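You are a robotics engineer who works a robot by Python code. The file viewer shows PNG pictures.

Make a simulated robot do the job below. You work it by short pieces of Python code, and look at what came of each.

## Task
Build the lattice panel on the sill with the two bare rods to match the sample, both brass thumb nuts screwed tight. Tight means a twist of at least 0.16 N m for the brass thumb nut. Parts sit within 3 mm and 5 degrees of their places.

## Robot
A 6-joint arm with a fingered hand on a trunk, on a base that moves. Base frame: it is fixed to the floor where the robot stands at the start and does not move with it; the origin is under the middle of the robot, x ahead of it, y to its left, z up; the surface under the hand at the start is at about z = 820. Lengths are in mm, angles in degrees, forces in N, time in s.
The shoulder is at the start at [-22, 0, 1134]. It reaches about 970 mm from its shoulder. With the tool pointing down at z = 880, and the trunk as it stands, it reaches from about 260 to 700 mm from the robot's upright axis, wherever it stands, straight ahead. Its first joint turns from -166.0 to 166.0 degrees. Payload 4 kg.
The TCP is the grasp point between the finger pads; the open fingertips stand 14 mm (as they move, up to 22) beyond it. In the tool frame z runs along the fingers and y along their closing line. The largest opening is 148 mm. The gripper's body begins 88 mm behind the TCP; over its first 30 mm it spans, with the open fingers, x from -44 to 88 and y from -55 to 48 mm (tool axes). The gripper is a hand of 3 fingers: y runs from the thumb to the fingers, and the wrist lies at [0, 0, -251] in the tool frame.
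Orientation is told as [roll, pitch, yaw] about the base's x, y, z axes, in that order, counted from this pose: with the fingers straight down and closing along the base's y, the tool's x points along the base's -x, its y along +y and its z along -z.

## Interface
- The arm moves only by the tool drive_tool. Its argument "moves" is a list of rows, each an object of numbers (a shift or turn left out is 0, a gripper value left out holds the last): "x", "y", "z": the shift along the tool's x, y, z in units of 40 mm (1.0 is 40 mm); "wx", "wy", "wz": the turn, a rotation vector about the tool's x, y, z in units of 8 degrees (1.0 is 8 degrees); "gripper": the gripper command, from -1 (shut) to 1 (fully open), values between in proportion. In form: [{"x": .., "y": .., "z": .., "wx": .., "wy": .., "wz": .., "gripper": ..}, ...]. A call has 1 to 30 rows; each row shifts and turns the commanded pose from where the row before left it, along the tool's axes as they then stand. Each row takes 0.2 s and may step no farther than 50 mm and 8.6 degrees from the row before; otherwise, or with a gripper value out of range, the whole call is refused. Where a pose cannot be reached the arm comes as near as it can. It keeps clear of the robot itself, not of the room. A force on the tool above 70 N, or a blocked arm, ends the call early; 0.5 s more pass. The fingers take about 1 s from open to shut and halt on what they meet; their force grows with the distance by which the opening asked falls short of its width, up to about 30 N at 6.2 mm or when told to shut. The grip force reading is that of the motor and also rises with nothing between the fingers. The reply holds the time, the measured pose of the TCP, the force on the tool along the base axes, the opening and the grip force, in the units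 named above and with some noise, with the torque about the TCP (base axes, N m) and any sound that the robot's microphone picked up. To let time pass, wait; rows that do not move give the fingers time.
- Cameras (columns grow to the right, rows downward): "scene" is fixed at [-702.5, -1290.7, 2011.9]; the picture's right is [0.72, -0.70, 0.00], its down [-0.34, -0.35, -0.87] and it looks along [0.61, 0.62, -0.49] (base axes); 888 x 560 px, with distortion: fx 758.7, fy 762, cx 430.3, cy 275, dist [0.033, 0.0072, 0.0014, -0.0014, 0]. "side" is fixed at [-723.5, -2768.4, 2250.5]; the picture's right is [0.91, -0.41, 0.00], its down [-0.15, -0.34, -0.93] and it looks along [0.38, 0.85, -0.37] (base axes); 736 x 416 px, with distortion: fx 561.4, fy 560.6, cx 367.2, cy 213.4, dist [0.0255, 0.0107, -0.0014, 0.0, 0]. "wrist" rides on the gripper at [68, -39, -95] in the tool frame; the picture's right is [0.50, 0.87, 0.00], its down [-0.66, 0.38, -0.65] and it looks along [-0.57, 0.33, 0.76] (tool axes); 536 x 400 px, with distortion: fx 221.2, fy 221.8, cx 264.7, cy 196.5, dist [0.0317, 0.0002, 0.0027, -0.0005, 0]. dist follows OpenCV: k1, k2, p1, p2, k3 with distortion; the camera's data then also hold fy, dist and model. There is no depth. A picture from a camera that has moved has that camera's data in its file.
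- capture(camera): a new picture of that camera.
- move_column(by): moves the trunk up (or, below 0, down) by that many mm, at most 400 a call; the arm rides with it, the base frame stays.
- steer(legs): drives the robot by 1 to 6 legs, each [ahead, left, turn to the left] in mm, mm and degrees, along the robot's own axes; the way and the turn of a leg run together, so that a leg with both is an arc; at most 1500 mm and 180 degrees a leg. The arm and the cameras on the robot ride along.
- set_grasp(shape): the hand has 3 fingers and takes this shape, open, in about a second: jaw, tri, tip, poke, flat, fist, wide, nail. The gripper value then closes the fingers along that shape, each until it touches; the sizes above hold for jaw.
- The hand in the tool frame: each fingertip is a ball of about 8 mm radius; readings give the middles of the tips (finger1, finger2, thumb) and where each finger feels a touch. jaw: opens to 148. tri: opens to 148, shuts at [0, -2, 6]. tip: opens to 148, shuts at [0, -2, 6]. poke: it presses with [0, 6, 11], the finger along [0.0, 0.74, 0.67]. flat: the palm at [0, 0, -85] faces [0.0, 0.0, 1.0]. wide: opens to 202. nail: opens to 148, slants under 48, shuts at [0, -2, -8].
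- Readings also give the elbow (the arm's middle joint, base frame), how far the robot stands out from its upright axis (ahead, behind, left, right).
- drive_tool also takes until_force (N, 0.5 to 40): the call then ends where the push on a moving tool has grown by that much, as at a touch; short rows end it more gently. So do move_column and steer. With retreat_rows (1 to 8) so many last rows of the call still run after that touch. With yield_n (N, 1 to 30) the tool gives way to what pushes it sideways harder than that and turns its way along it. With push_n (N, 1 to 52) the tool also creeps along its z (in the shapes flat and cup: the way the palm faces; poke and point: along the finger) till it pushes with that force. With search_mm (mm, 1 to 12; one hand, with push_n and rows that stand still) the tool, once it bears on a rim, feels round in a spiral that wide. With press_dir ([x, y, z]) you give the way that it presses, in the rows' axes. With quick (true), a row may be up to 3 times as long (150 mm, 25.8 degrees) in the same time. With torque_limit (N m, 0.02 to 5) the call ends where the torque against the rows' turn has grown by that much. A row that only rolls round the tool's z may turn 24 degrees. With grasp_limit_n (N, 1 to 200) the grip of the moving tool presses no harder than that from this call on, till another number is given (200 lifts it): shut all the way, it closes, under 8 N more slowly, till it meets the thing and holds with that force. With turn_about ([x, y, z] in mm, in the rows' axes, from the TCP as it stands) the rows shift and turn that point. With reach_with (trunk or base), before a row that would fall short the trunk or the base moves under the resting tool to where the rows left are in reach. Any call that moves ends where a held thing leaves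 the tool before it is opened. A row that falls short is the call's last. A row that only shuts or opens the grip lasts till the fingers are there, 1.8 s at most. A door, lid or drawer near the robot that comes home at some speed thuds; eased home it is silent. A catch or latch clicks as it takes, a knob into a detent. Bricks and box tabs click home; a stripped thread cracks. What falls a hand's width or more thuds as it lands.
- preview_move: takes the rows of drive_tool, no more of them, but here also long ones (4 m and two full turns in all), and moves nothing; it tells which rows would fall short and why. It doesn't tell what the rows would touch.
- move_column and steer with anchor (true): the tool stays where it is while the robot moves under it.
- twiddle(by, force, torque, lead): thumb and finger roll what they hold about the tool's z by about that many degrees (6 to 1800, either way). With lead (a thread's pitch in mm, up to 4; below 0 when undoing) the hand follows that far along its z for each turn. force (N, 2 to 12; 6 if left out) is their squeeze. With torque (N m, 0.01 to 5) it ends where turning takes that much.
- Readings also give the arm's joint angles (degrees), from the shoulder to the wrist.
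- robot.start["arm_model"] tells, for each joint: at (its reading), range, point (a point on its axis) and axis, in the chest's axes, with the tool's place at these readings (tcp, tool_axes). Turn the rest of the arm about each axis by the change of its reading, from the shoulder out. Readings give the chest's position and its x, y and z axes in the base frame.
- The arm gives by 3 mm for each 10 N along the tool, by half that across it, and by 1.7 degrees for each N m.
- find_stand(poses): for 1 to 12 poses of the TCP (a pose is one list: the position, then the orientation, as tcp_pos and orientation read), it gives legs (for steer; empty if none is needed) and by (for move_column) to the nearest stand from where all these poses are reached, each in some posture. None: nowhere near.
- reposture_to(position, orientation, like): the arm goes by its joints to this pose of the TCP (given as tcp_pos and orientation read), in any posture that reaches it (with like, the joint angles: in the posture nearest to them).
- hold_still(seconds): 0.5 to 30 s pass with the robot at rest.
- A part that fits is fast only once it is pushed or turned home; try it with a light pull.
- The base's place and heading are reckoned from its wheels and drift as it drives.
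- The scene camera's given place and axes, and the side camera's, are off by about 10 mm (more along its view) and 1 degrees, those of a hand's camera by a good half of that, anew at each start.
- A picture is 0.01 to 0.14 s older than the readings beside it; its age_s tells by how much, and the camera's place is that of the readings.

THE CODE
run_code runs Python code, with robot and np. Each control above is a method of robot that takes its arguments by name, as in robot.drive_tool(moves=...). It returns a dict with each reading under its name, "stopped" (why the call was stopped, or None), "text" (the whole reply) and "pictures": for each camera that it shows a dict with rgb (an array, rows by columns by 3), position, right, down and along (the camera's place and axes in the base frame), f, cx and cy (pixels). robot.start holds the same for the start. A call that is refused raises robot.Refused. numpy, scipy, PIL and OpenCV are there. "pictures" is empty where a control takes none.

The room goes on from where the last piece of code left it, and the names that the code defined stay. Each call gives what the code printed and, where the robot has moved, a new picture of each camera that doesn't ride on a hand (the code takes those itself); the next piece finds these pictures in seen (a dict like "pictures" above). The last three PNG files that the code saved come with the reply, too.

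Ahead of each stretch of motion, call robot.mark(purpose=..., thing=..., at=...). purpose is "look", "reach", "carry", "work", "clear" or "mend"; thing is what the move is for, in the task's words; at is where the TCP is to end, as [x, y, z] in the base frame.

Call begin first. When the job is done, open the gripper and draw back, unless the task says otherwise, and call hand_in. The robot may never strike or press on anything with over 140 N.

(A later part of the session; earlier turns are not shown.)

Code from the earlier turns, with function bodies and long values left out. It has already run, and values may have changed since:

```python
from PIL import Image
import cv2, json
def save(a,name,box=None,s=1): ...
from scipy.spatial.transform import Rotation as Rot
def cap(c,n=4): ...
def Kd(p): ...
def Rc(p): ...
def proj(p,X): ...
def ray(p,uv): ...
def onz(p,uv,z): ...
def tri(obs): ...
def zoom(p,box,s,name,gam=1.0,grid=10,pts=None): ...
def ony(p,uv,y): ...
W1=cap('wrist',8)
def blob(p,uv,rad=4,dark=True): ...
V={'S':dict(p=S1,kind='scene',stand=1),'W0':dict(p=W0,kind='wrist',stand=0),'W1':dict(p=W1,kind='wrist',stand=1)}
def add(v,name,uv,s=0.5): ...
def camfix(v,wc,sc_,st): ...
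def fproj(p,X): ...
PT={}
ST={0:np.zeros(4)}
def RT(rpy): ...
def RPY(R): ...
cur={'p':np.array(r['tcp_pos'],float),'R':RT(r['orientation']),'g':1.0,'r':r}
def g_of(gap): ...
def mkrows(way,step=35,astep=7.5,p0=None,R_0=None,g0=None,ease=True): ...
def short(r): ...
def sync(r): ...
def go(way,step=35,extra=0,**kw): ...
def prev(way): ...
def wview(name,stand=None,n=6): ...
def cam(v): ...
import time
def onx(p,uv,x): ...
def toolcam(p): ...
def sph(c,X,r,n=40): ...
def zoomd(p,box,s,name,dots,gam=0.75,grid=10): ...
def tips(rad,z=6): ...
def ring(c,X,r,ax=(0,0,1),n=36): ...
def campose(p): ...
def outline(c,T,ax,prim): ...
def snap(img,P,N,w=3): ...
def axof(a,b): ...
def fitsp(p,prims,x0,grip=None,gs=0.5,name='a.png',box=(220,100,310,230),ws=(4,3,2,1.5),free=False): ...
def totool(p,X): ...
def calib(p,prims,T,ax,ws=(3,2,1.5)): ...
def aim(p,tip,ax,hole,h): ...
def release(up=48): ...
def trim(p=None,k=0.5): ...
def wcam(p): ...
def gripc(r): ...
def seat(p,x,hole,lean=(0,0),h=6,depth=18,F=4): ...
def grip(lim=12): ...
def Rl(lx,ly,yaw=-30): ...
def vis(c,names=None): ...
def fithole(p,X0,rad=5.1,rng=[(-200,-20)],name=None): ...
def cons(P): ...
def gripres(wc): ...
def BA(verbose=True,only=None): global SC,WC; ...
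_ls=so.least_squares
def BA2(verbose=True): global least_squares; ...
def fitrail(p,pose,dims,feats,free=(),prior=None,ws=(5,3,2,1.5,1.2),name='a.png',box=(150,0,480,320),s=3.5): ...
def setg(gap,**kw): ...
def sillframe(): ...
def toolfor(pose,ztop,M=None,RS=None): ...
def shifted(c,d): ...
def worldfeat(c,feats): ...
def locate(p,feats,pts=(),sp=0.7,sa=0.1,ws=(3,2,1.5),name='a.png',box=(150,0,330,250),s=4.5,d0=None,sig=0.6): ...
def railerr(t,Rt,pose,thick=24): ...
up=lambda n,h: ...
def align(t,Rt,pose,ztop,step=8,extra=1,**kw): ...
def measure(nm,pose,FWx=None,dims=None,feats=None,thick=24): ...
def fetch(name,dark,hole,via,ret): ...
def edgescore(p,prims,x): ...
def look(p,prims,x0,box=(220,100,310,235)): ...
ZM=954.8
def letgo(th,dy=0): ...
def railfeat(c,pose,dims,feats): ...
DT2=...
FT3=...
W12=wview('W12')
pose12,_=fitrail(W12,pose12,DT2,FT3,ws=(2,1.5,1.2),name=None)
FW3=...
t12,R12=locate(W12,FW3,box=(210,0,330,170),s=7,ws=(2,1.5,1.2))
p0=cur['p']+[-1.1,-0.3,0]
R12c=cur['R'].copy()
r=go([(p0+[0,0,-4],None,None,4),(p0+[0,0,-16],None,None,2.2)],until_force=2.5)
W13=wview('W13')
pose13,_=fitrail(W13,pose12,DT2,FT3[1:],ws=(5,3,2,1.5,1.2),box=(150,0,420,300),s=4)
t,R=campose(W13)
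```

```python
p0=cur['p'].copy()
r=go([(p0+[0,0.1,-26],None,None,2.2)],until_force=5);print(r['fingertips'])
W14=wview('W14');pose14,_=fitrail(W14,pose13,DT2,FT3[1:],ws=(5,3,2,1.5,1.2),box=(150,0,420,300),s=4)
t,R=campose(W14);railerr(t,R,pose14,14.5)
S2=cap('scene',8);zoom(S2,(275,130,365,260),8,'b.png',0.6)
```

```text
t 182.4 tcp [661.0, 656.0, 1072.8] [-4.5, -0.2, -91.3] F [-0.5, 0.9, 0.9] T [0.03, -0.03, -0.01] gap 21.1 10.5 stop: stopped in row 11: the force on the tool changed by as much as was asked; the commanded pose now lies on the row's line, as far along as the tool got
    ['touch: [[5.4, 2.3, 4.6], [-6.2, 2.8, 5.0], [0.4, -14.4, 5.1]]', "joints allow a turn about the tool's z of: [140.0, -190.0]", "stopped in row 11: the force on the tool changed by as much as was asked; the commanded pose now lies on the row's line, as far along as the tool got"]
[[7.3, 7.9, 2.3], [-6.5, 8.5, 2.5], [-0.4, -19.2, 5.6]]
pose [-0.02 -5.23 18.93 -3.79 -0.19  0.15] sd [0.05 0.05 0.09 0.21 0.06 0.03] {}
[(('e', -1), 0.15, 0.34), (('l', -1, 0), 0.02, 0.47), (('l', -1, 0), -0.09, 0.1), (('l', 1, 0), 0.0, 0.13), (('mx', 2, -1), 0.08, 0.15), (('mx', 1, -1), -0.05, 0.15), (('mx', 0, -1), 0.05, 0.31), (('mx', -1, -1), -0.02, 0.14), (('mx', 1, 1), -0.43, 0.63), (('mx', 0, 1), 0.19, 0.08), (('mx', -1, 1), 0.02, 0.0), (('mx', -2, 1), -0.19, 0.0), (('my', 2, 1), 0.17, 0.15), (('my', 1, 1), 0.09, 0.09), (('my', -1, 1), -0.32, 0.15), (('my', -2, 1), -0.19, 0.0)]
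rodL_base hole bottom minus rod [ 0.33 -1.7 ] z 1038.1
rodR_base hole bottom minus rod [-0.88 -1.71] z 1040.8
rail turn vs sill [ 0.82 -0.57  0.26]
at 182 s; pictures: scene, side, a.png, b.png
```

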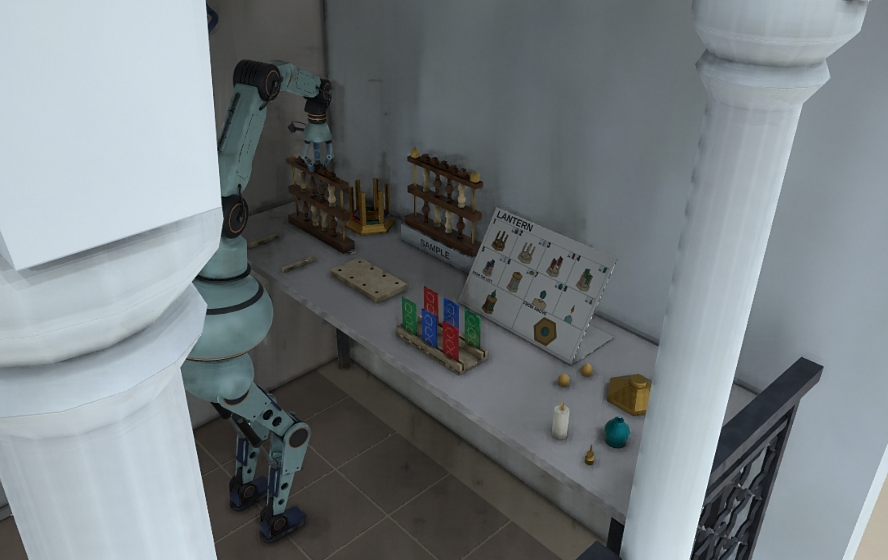

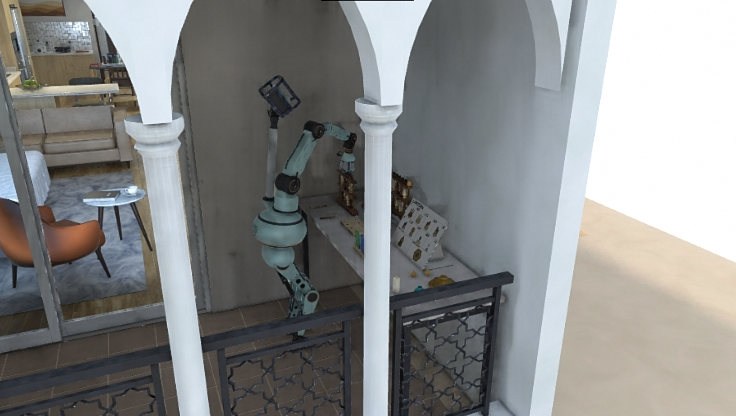

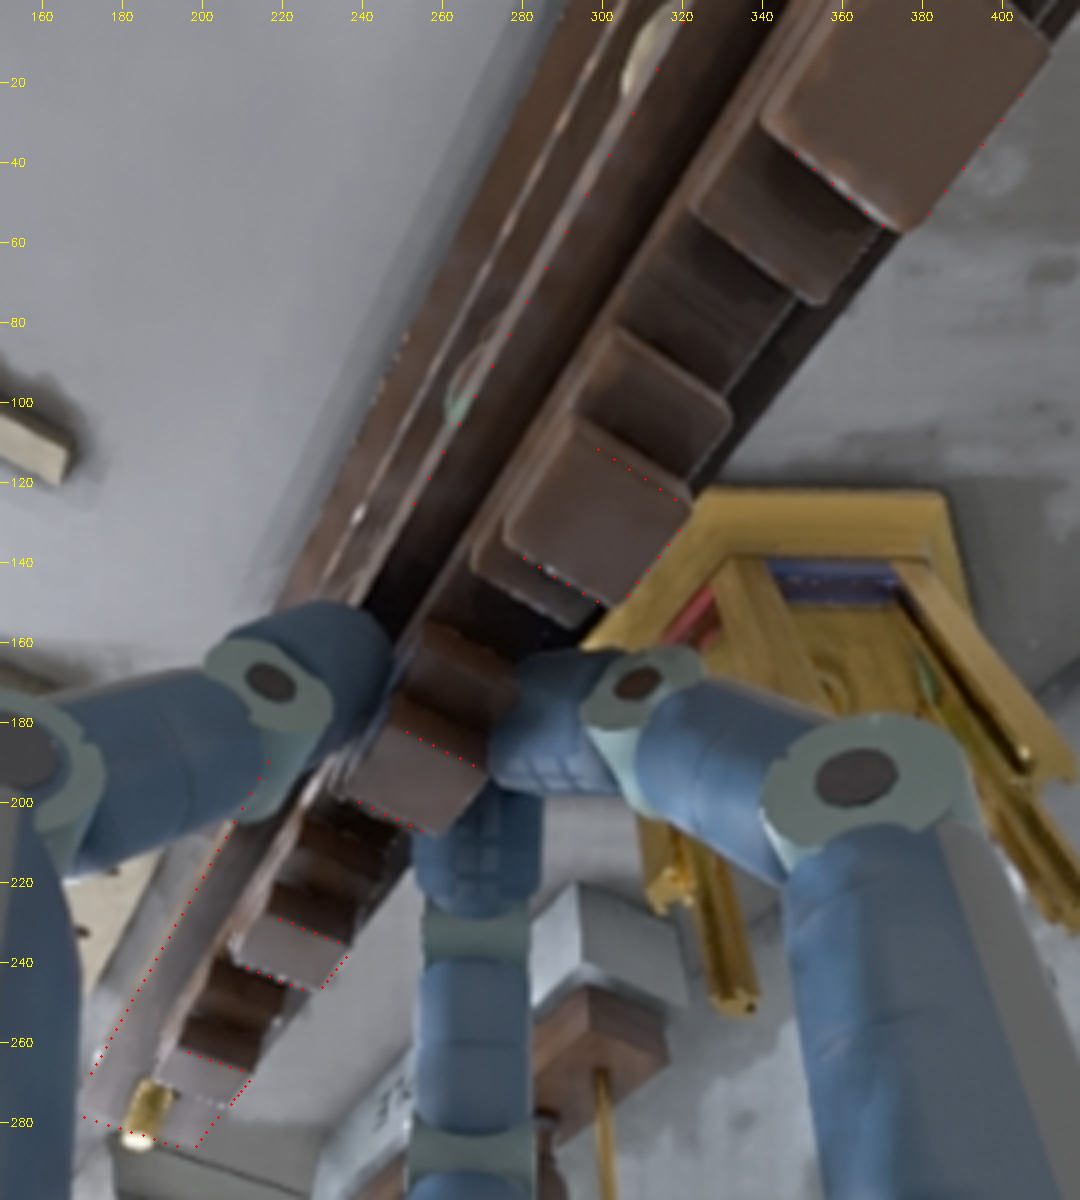

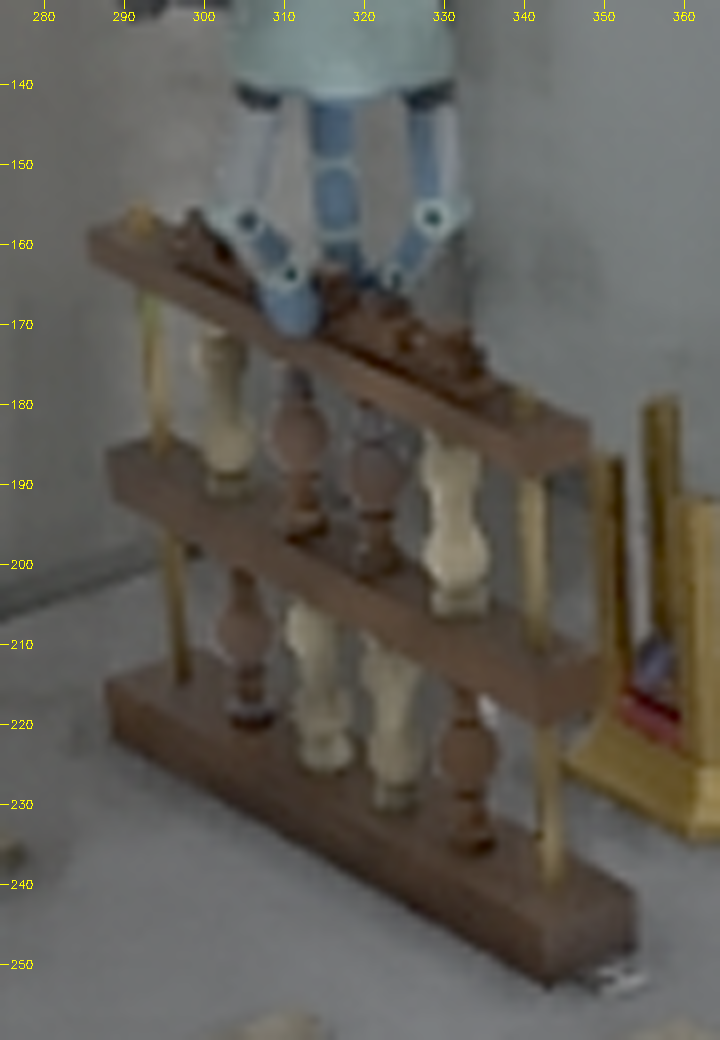

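```python
robot.mark(purpose='clear',thing='top rail',at=[610,590,1150])
setg(44)
cur['p']=np.array([660.3,655.8,1072.8]);cur['R']=R12c
r=go([(cur['p']+[1.5,0,26],None,None,20),([640,630,1135],[0,0,-70],None),([610,590,1150],[0,0,-40],None)])
time.sleep(0.2)
W15=wview('W15');trim(W15,0.6)
zoom(W15,(0,0,536,400),2.5,'a.png',0.7,grid=50,pts=fproj(cam('W15'),np.array([up(n,h) for n in ['rodL_base','rodR_base'] for h in (208.5,222)])))
S3=cap('scene',8);zoom(S3,(275,135,500,265),6,'b.png',0.6)
print(robot.find_stand(poses=[[600,-429,840,0,0,-60],[676,-444,840,0,0,-60],[651,521,1125,0,0,-30]])['text'])
print(robot.find_stand(poses=[[600,-429,840,0,0,-60],[651,521,1125,0,0,-30]])['text'])
```

```text
t 183.9 tcp [661.8, 654.8, 1074.5] [-4.4, -0.3, -91.2] F [-1.1, -0.1, 5.7] T [-0.04, -0.06, 0.0] gap 44.6 0.0 stop: None
    ['mean force: [0.13, 0.13, 2.25]', 'touch: [[26.3, 11.0, 14.9], [-28.4, 10.9, 15.0], -]', "joints allow a turn about the tool's z of: [140.0, -190.0]"]
[[26.0, 14.7, 5.8], [-26.7, 14.9, 5.8], [0.3, -30.0, 6.0]]
t 186.2 tcp [609.7, 590.1, 1150.1] [0.2, 0.3, -39.9] F [-0.2, 0.9, 0.0] T [0.02, 0.02, -0.03] gap 43.8 0.0 stop: None
    ["joints allow a turn about the tool's z of: [200.0, -140.0]"]
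legs: [[150.0, -300.0, 0.0], [0.0, 0.0, 30.0]]
by: -200.0
legs: [[75.0, -300.0, 0.0]]
by: -100.0
at 186 s; pictures: scene, side, a.png, b.png
```

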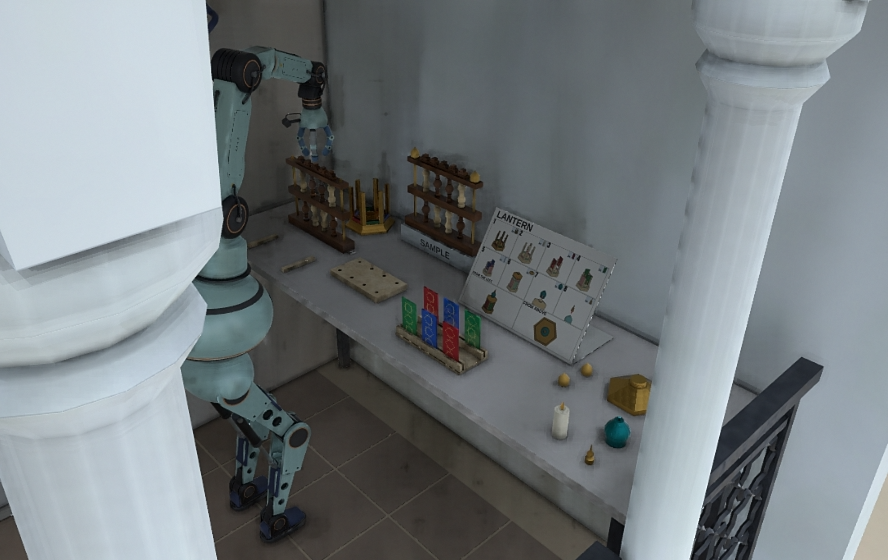

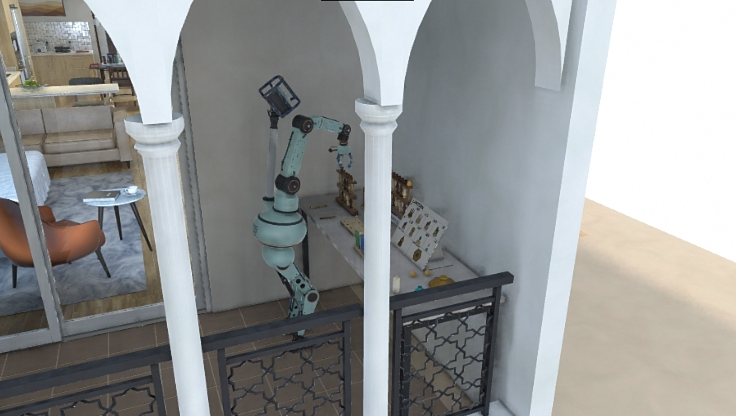

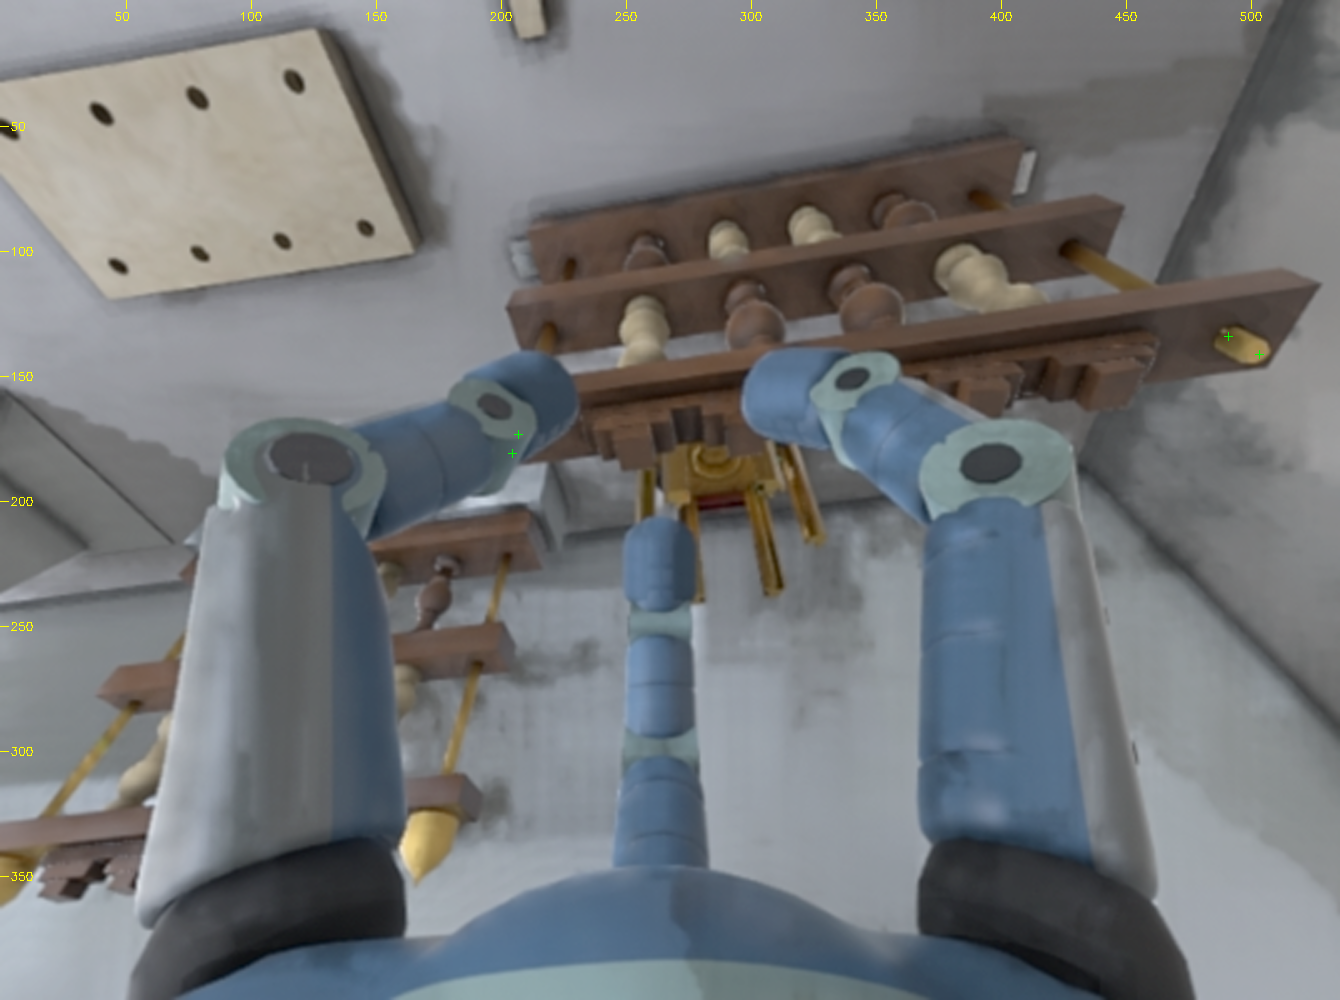

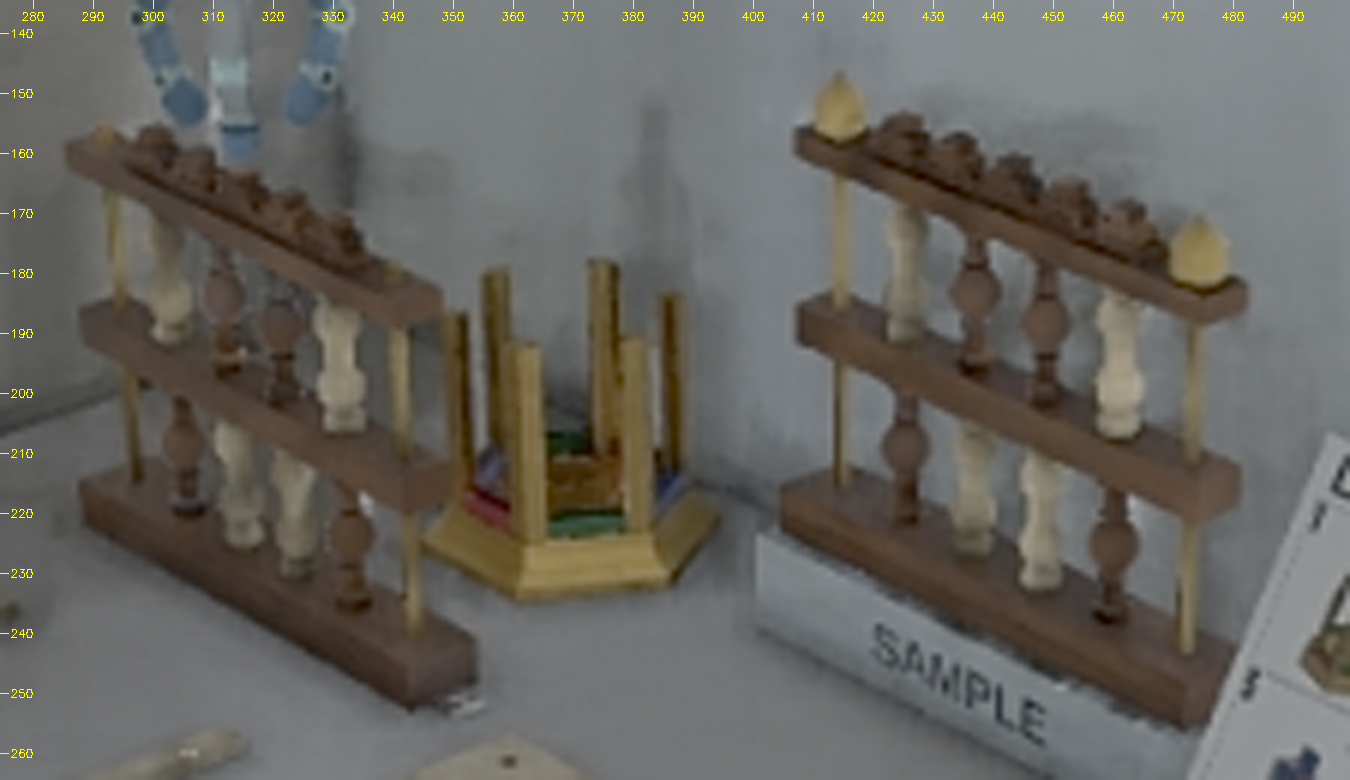

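```python
robot.mark(purpose='reach',thing='brass thumb nut',at=[600,-429,850])
r=robot.set_grasp(shape='tip');short(r);print(r['fingertips']);cur['g']=1.0
print(r['robot x, y, heading'])
r=robot.steer(legs=[[33,-398,0]]);short(r);print(r['robot x, y, heading'],r['stands out']);sync(r)
STAND=2;ST[2]=np.zeros(4)
time.sleep(0.2)
W16=wview('W16');trim(W16,0.5)
zoom(W16,(0,0,536,400),2.5,'a.png',0.7,grid=50,pts=vis(cam('W16')))
prev([([600,-429,950],[0,0,-60],None),([600,-429,845],None,None),([600,-429,1000],None,None),([651,521,1125],[0,0,-30],None),([651,521,1080],None,None),([676,-444,950],[0,0,-60],None),([676,-444,845],None,None)])
```

```text
t 187.1 tcp [609.8, 590.3, 1149.9] [0.1, 0.2, -40.0] F [0.0, -0.6, -0.5] T [0.03, 0.0, 0.0] gap 139.2 0.2 stop: None
[[70.2, 40.6, 6.5], [-70.5, 40.8, 5.8], [0.5, -80.1, 6.6]]
[196.7, 435.9, -0.3]
t 191.3 tcp [641.9, 199.7, 1149.5] [0.1, 0.2, -39.8] F [-0.3, -0.2, 0.0] T [-0.02, -0.03, -0.03] gap 146.8 0.1 stop: None
[228.0, 39.7, -0.2] [503.0, 272.0, 341.0, 260.0]
every row is in reach
fingertips at the last pose, as now bent (base frame): [[676.0, -364.0, 839.0], [746.0, -486.0, 839.0], [604.0, -486.0, 839.0]]
at 191 s; pictures: scene, side, a.png
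```

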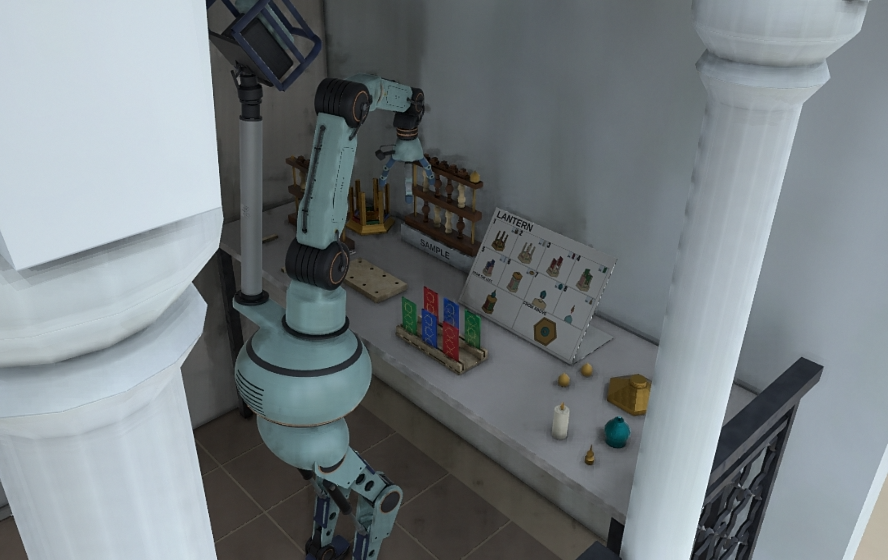

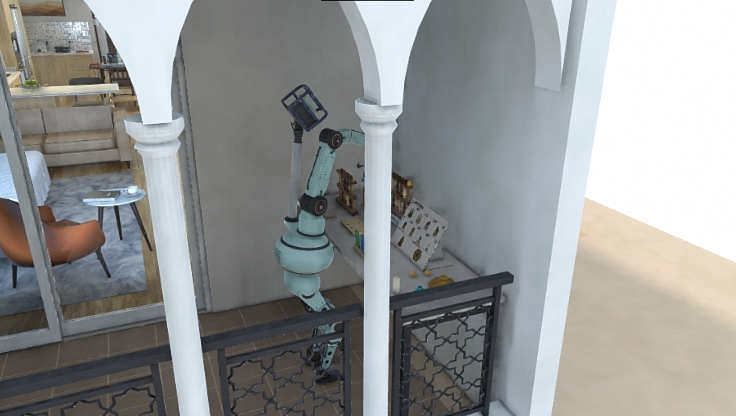

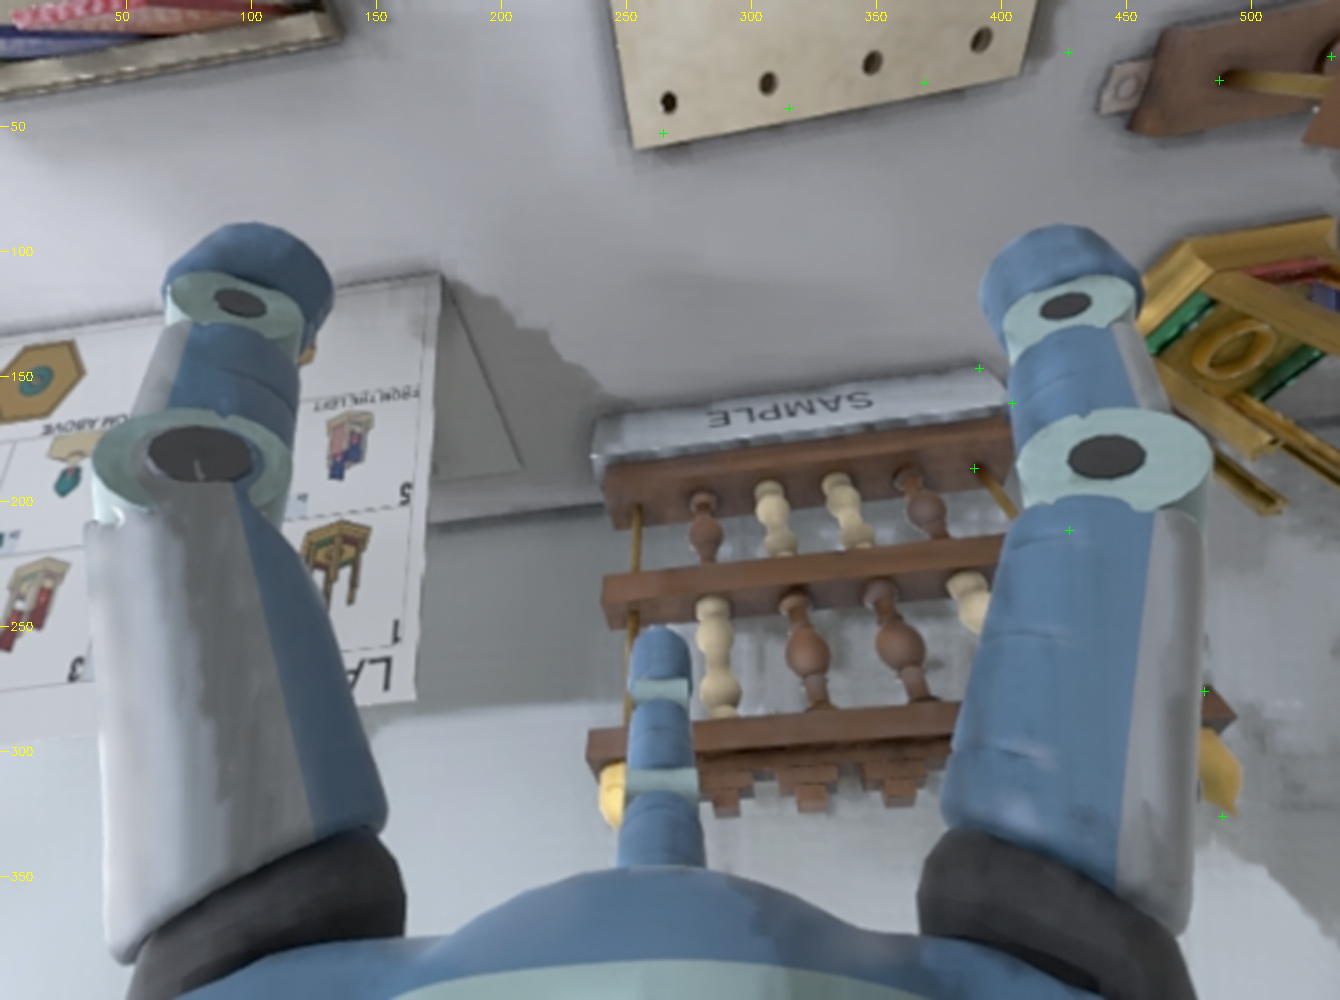

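```python
W16=wview('W16')
def standfit(p,pts):
    c0=wcam(p)
    def mk(s):
        Q=Rot.from_euler('z',s[2],degrees=True).as_matrix();o=np.array([500,300,0.]);q=dict(c0);q['position']=Q@(c0['position']-o)+o+[s[0],s[1],s[3]];q['right'],q['down'],q['along']=Rc(c0)@Q.T;return q
    X=np.array([a for a,b in pts]);U=np.array([b for a,b in pts])
    s=_ls(lambda s:np.r_[(fproj(mk(s),X)-U).ravel()/0.6,s[3]/0.8,s[2]/0.5],np.zeros(4),loss='soft_l1').x
    print('stand',s,(fproj(mk(s),X)-U).round(1).tolist());return s
def toodo(X,s):
    Q=Rot.from_euler('z',s[2],degrees=True).as_matrix();o=np.array([500,300,0.]);return Q.T@(np.array(X,float)-o-[s[0],s[1],s[3]])+o
pts=[(np.r_[PT[n][:2],834.7],blob(W16,uv,6)) for n,uv in [('sp_backR_top',(267,40.5)),('sp_back3',(306.5,33)),('sp_back2',(348.5,25)),('sp_back1',(392,15.5))]]+[(PT['rodR_base'],(490.3,31.5)),(PT['smp_rodL'],(390.8,187.5))]
ST[2]=standfit(W16,pts)
N1=toodo(PT['nut1'],ST[2]);N2=toodo(PT['nut2'],ST[2]);print(N1,N2)
YN=[0,0,-60]
r=go([([610,-100,1085],[0,0,-50],g_of(100)),([595,-370,985],YN,g_of(66)),([N1[0],N1[1],915],None,None,28)],step=44,extra=1);print(r['fingertips'])
time.sleep(0.3)
W17=wview('W17');trim(W17,0.5)
zoom(W17,(0,0,536,400),2.3,'a.png',0.7,grid=50,pts=vis(cam('W17')))
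zoom(W17,(220,90,370,220),8,'b.png',0.8)
```

```text
stand [ 0.34 -5.16  0.32 -0.13] [[-0.4, 0.1], [-0.1, -0.1], [0.1, 0.1], [0.7, 0.3], [-0.1, -0.1], [-0.0, -0.8]]
[ 595.7  -424.7   826.75] [ 671.7  -440.2   827.35]
t 195.5 tcp [594.6, -425.6, 915.9] [0.1, 0.2, -59.8] F [-0.1, 0.1, -0.5] T [0.0, 0.0, -0.02] gap 65.8 0.0 stop: None
    ["joints allow a turn about the tool's z of: [250.0, -80.0]"]
[[35.7, 20.5, 5.7], [-35.3, 20.2, 6.2], [0.4, -41.0, 5.7]]
at 195 s; pictures: scene, side, a.png, b.png
```

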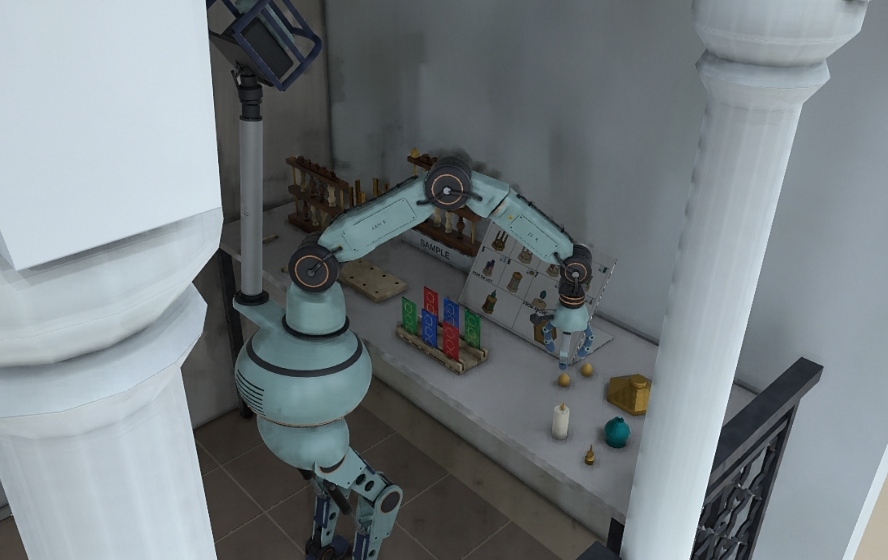

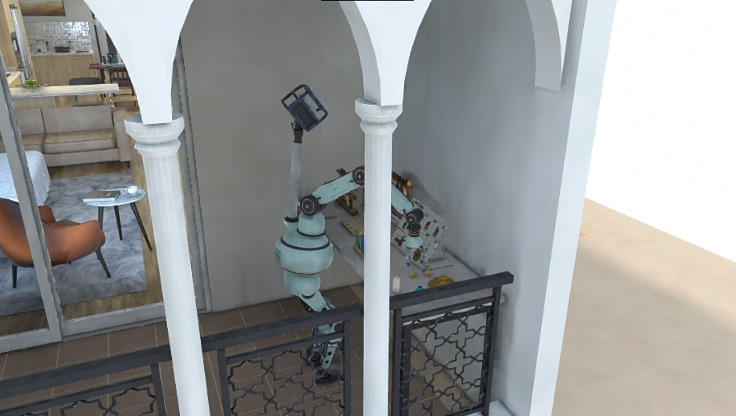

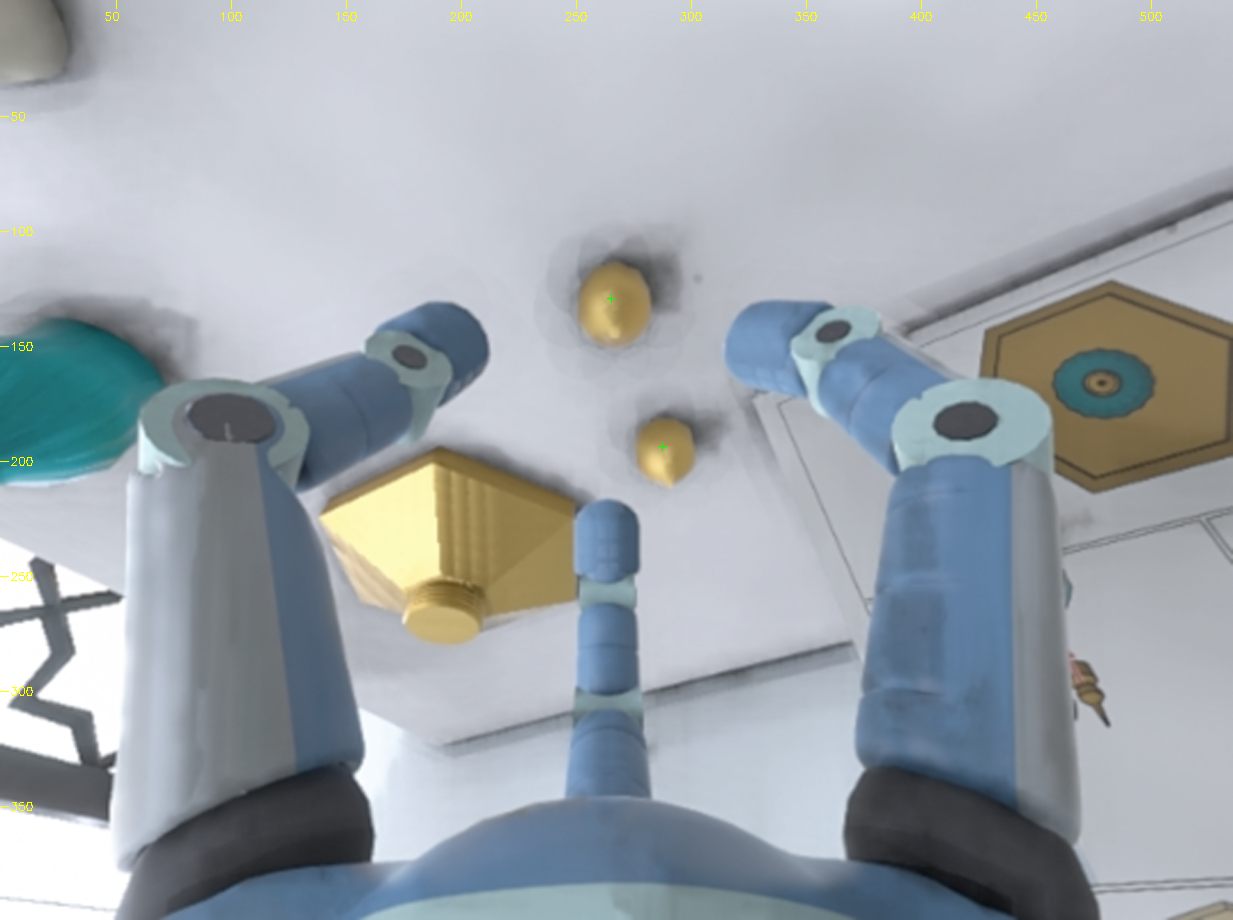

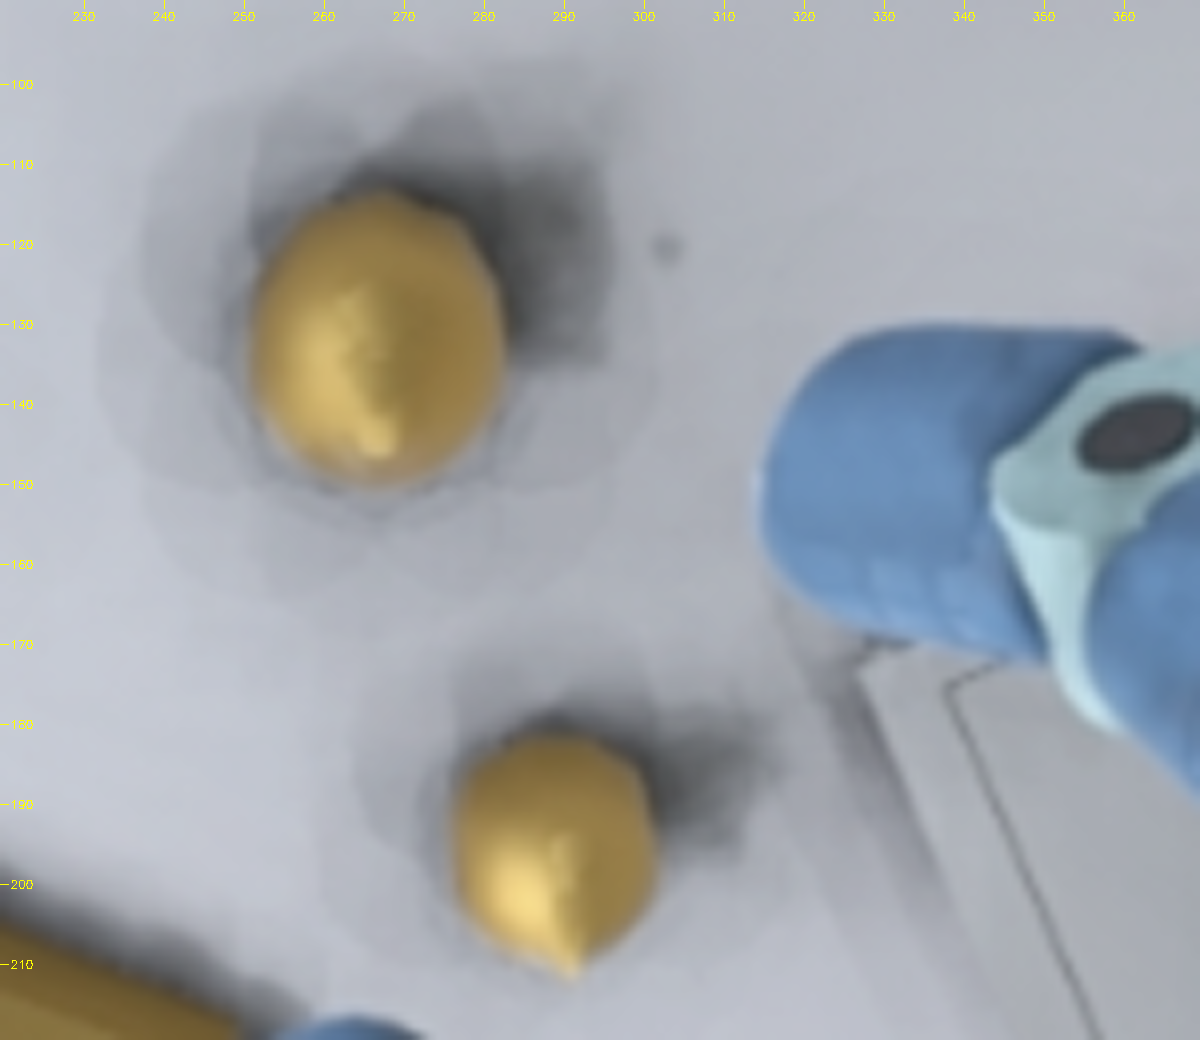

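```python
W17=wview('W17');c=wcam(W17)
print('tips',onz(c,[(266.6,145.3),(290.9,211)],849))
print('bodies',onz(c,[(250.8,133),(282.6,133),(276,195.5),(302,195.5)],829),onz(c,[(266.7,133),(289,195.5)],829))
print('base edge',onz(c,[(267.5,113.3),(259,116.5),(276,117.5)],817))
c15=wcam(W15);xs=PT['smp_rodL'][0]
zoom(W15,(150,300,200,362),14,'a.png',0.7,grid=5)
zoom(W1,(185,265,230,310),16,'b.png',0.7,grid=5)
c1=cam('W1');print(onx(c1,[(203,302),(196.3,290),(214,290.5),(199,279.5),(215.5,282)],xs))
print(onx(c15,[(166,353),(159.5,337),(181.5,338),(162.5,325),(183.5,325)],xs))
```

```text
tips [[ 599.63 -425.98  849.  ]
 [ 677.69 -441.02  849.  ]]
bodies [[ 591.66 -437.11  829.  ]
 [ 605.67 -412.83  829.  ]
 [ 666.8  -451.71  829.  ]
 [ 681.14 -427.03  829.  ]] [[ 598.65 -424.97  829.  ]
 [ 673.97 -439.37  829.  ]]
base edge [[ 587.97 -417.91  817.  ]
 [ 586.65 -425.87  817.  ]
 [ 595.02 -413.14  817.  ]]
[[ 866.52  406.33 1150.26]
 [ 866.52  392.32 1135.3 ]
 [ 866.52  420.05 1129.65]
 [ 866.52  392.63 1118.29]
 [ 866.52  420.07 1115.52]]
[[ 866.52  407.28 1150.06]
 [ 866.52  390.09 1129.88]
 [ 866.52  424.58 1133.83]
 [ 866.52  388.81 1114.26]
 [ 866.52  422.67 1117.16]]
at 195 s; pictures: a.png, b.png
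```

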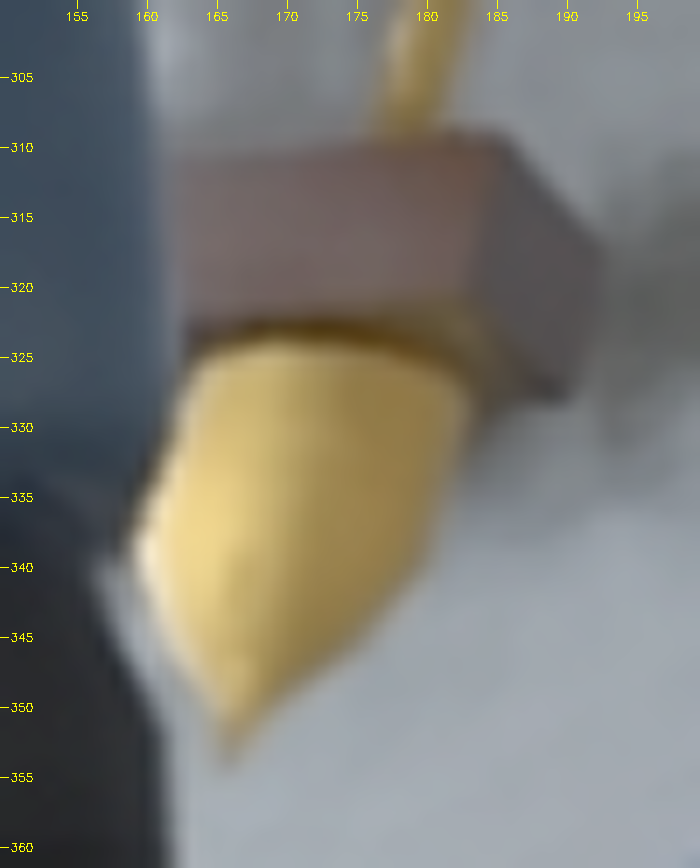

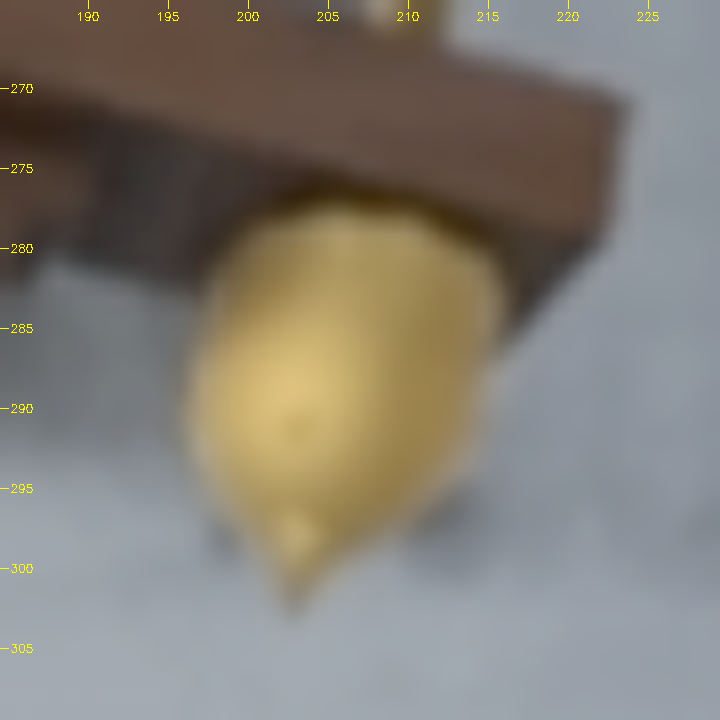

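```python
p=wview('W18',n=8)
c=wcam(p)
n1=np.array([598.8,-425.2]);n2=np.array([674.5,-439.5])
uv=fproj(c,np.array([[*n1,817],[*n1,851],[*n2,817],[*n2,851]]));print(uv)
Image.fromarray(cv2.resize(p['rgb'],None,fx=2,fy=2,interpolation=cv2.INTER_CUBIC)).save('a.png')
u0,v0=uv[0].astype(int)
zoom(p,(u0-45,v0-55,u0+45,v0+30),10,'b.png',0.7,pts=uv)
zoom(cap('scene',8),(275,135,500,265),6,'c.png',0.6)
```

```text
[[266.36 127.55]
 [266.98 145.25]
 [288.13 188.99]
 [291.1  209.91]]
at 195 s; pictures: a.png, b.png, c.png
```

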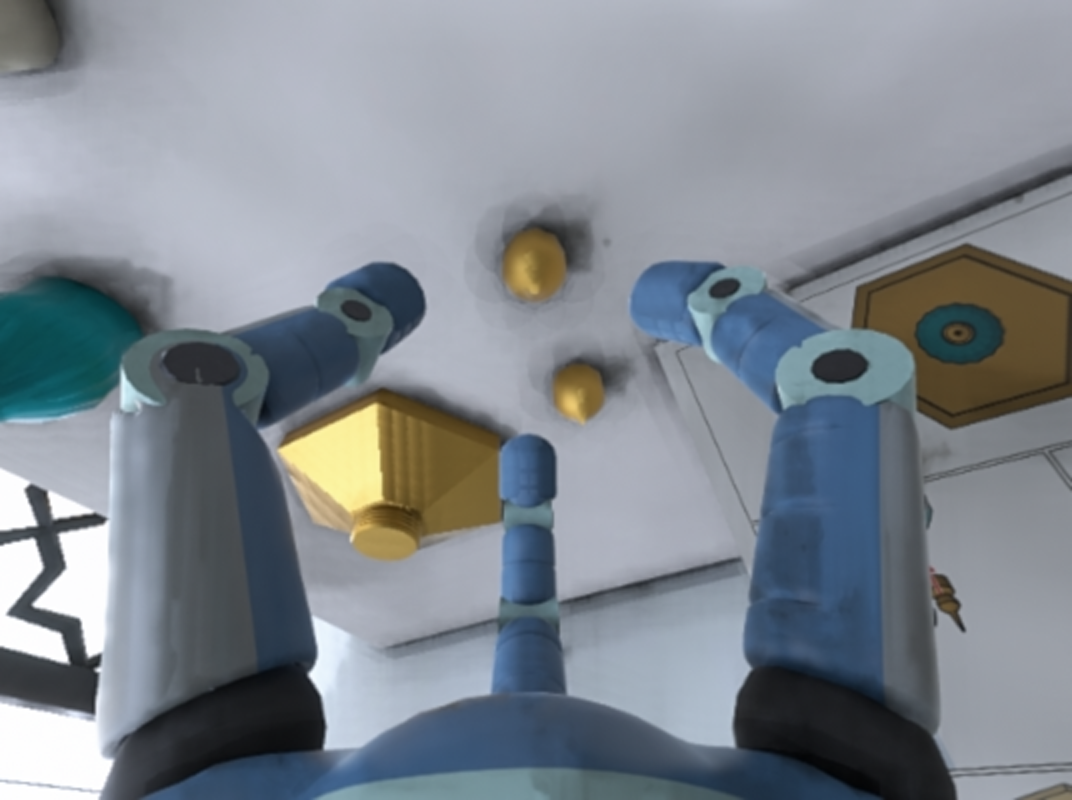

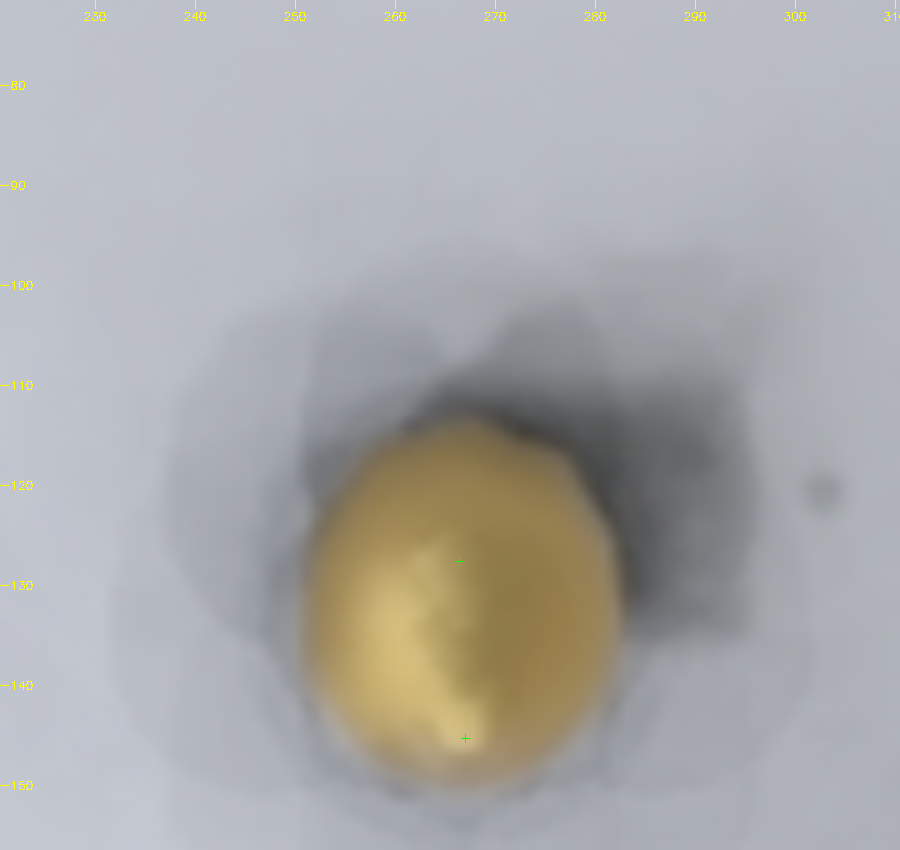

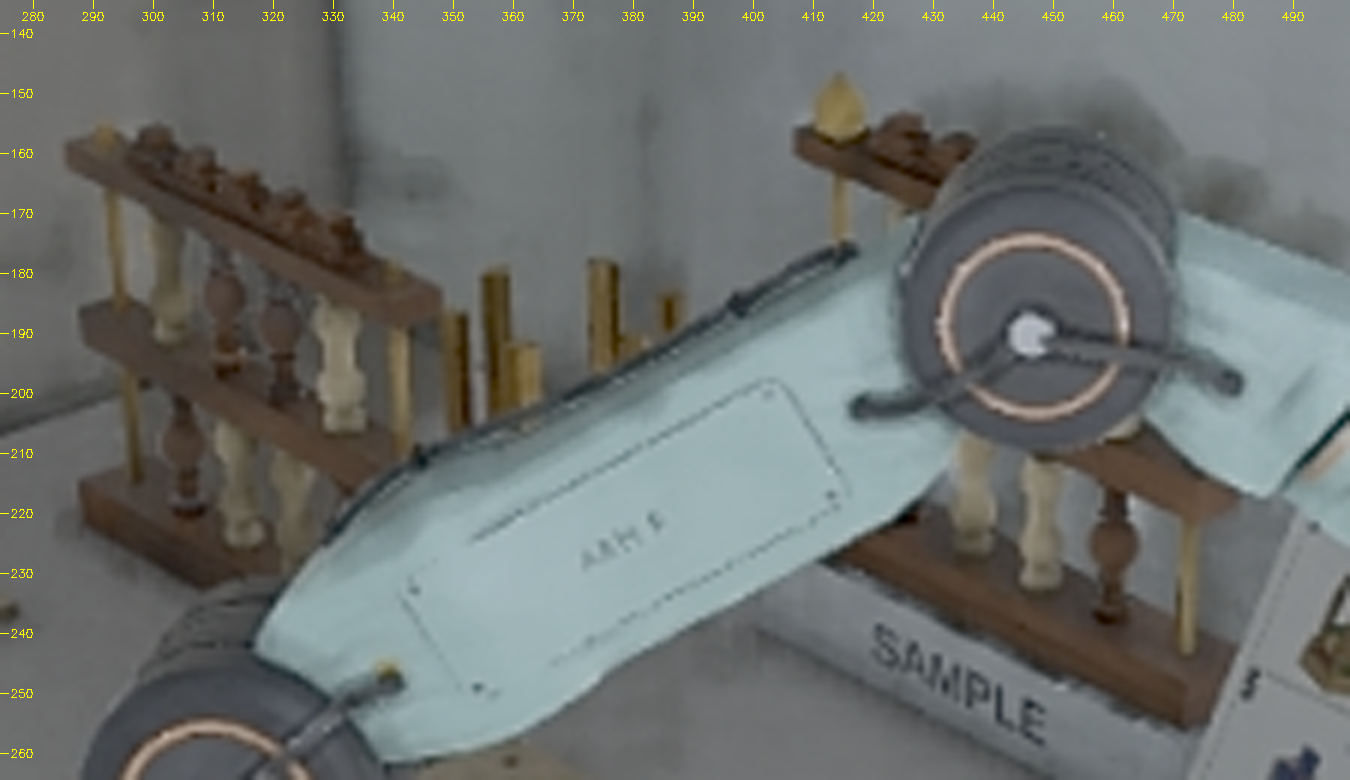

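```python
p=V['W18']['p']
zoom(p,(265,170,315,220),18,'a.png',0.8)
print([k for k in V.keys()])
p7=V['W17']['p'];c7=wcam(p7);print(campose(p7)[0])
uv=fproj(c7,np.array([[*n1,830],[*n2,830]]));print(uv)
u0,v0=uv[0].astype(int)
zoom(p7,(u0-25,v0-25,u0+25,v0+25),18,'b.png',0.8)
zoom(cap('scene',16),(400,140,430,170),28,'c.png',0.6)
```

```text
['S', 'W0', 'W1', 'W2', 'W3', 'G1', 'W4', 'W5', 'W6', 'W7', 'W8', 'W9', 'WA', 'WB', 'WC_', 'WD', 'WE', 'WF', 'WG', 'WH', 'WI', 'WJ', 'WK', 'WL', 'WM', 'WN', 'WO', 'WP', 'WQ', 'WR', 'WS', 'WT', 'WU', 'WV', 'Wm2', 'Wm3', 'Wm1', 'Wm4', 'WX', 'WY', 'WZ', 'W10', 'W11', 'W12', 'W13', 'W14', 'W15', 'W16', 'W17', 'W18']
[ 594.03 -425.79  917.02]
[[266.58 133.77]
 [289.19 196.46]]
at 195 s; pictures: a.png, b.png, c.png
```

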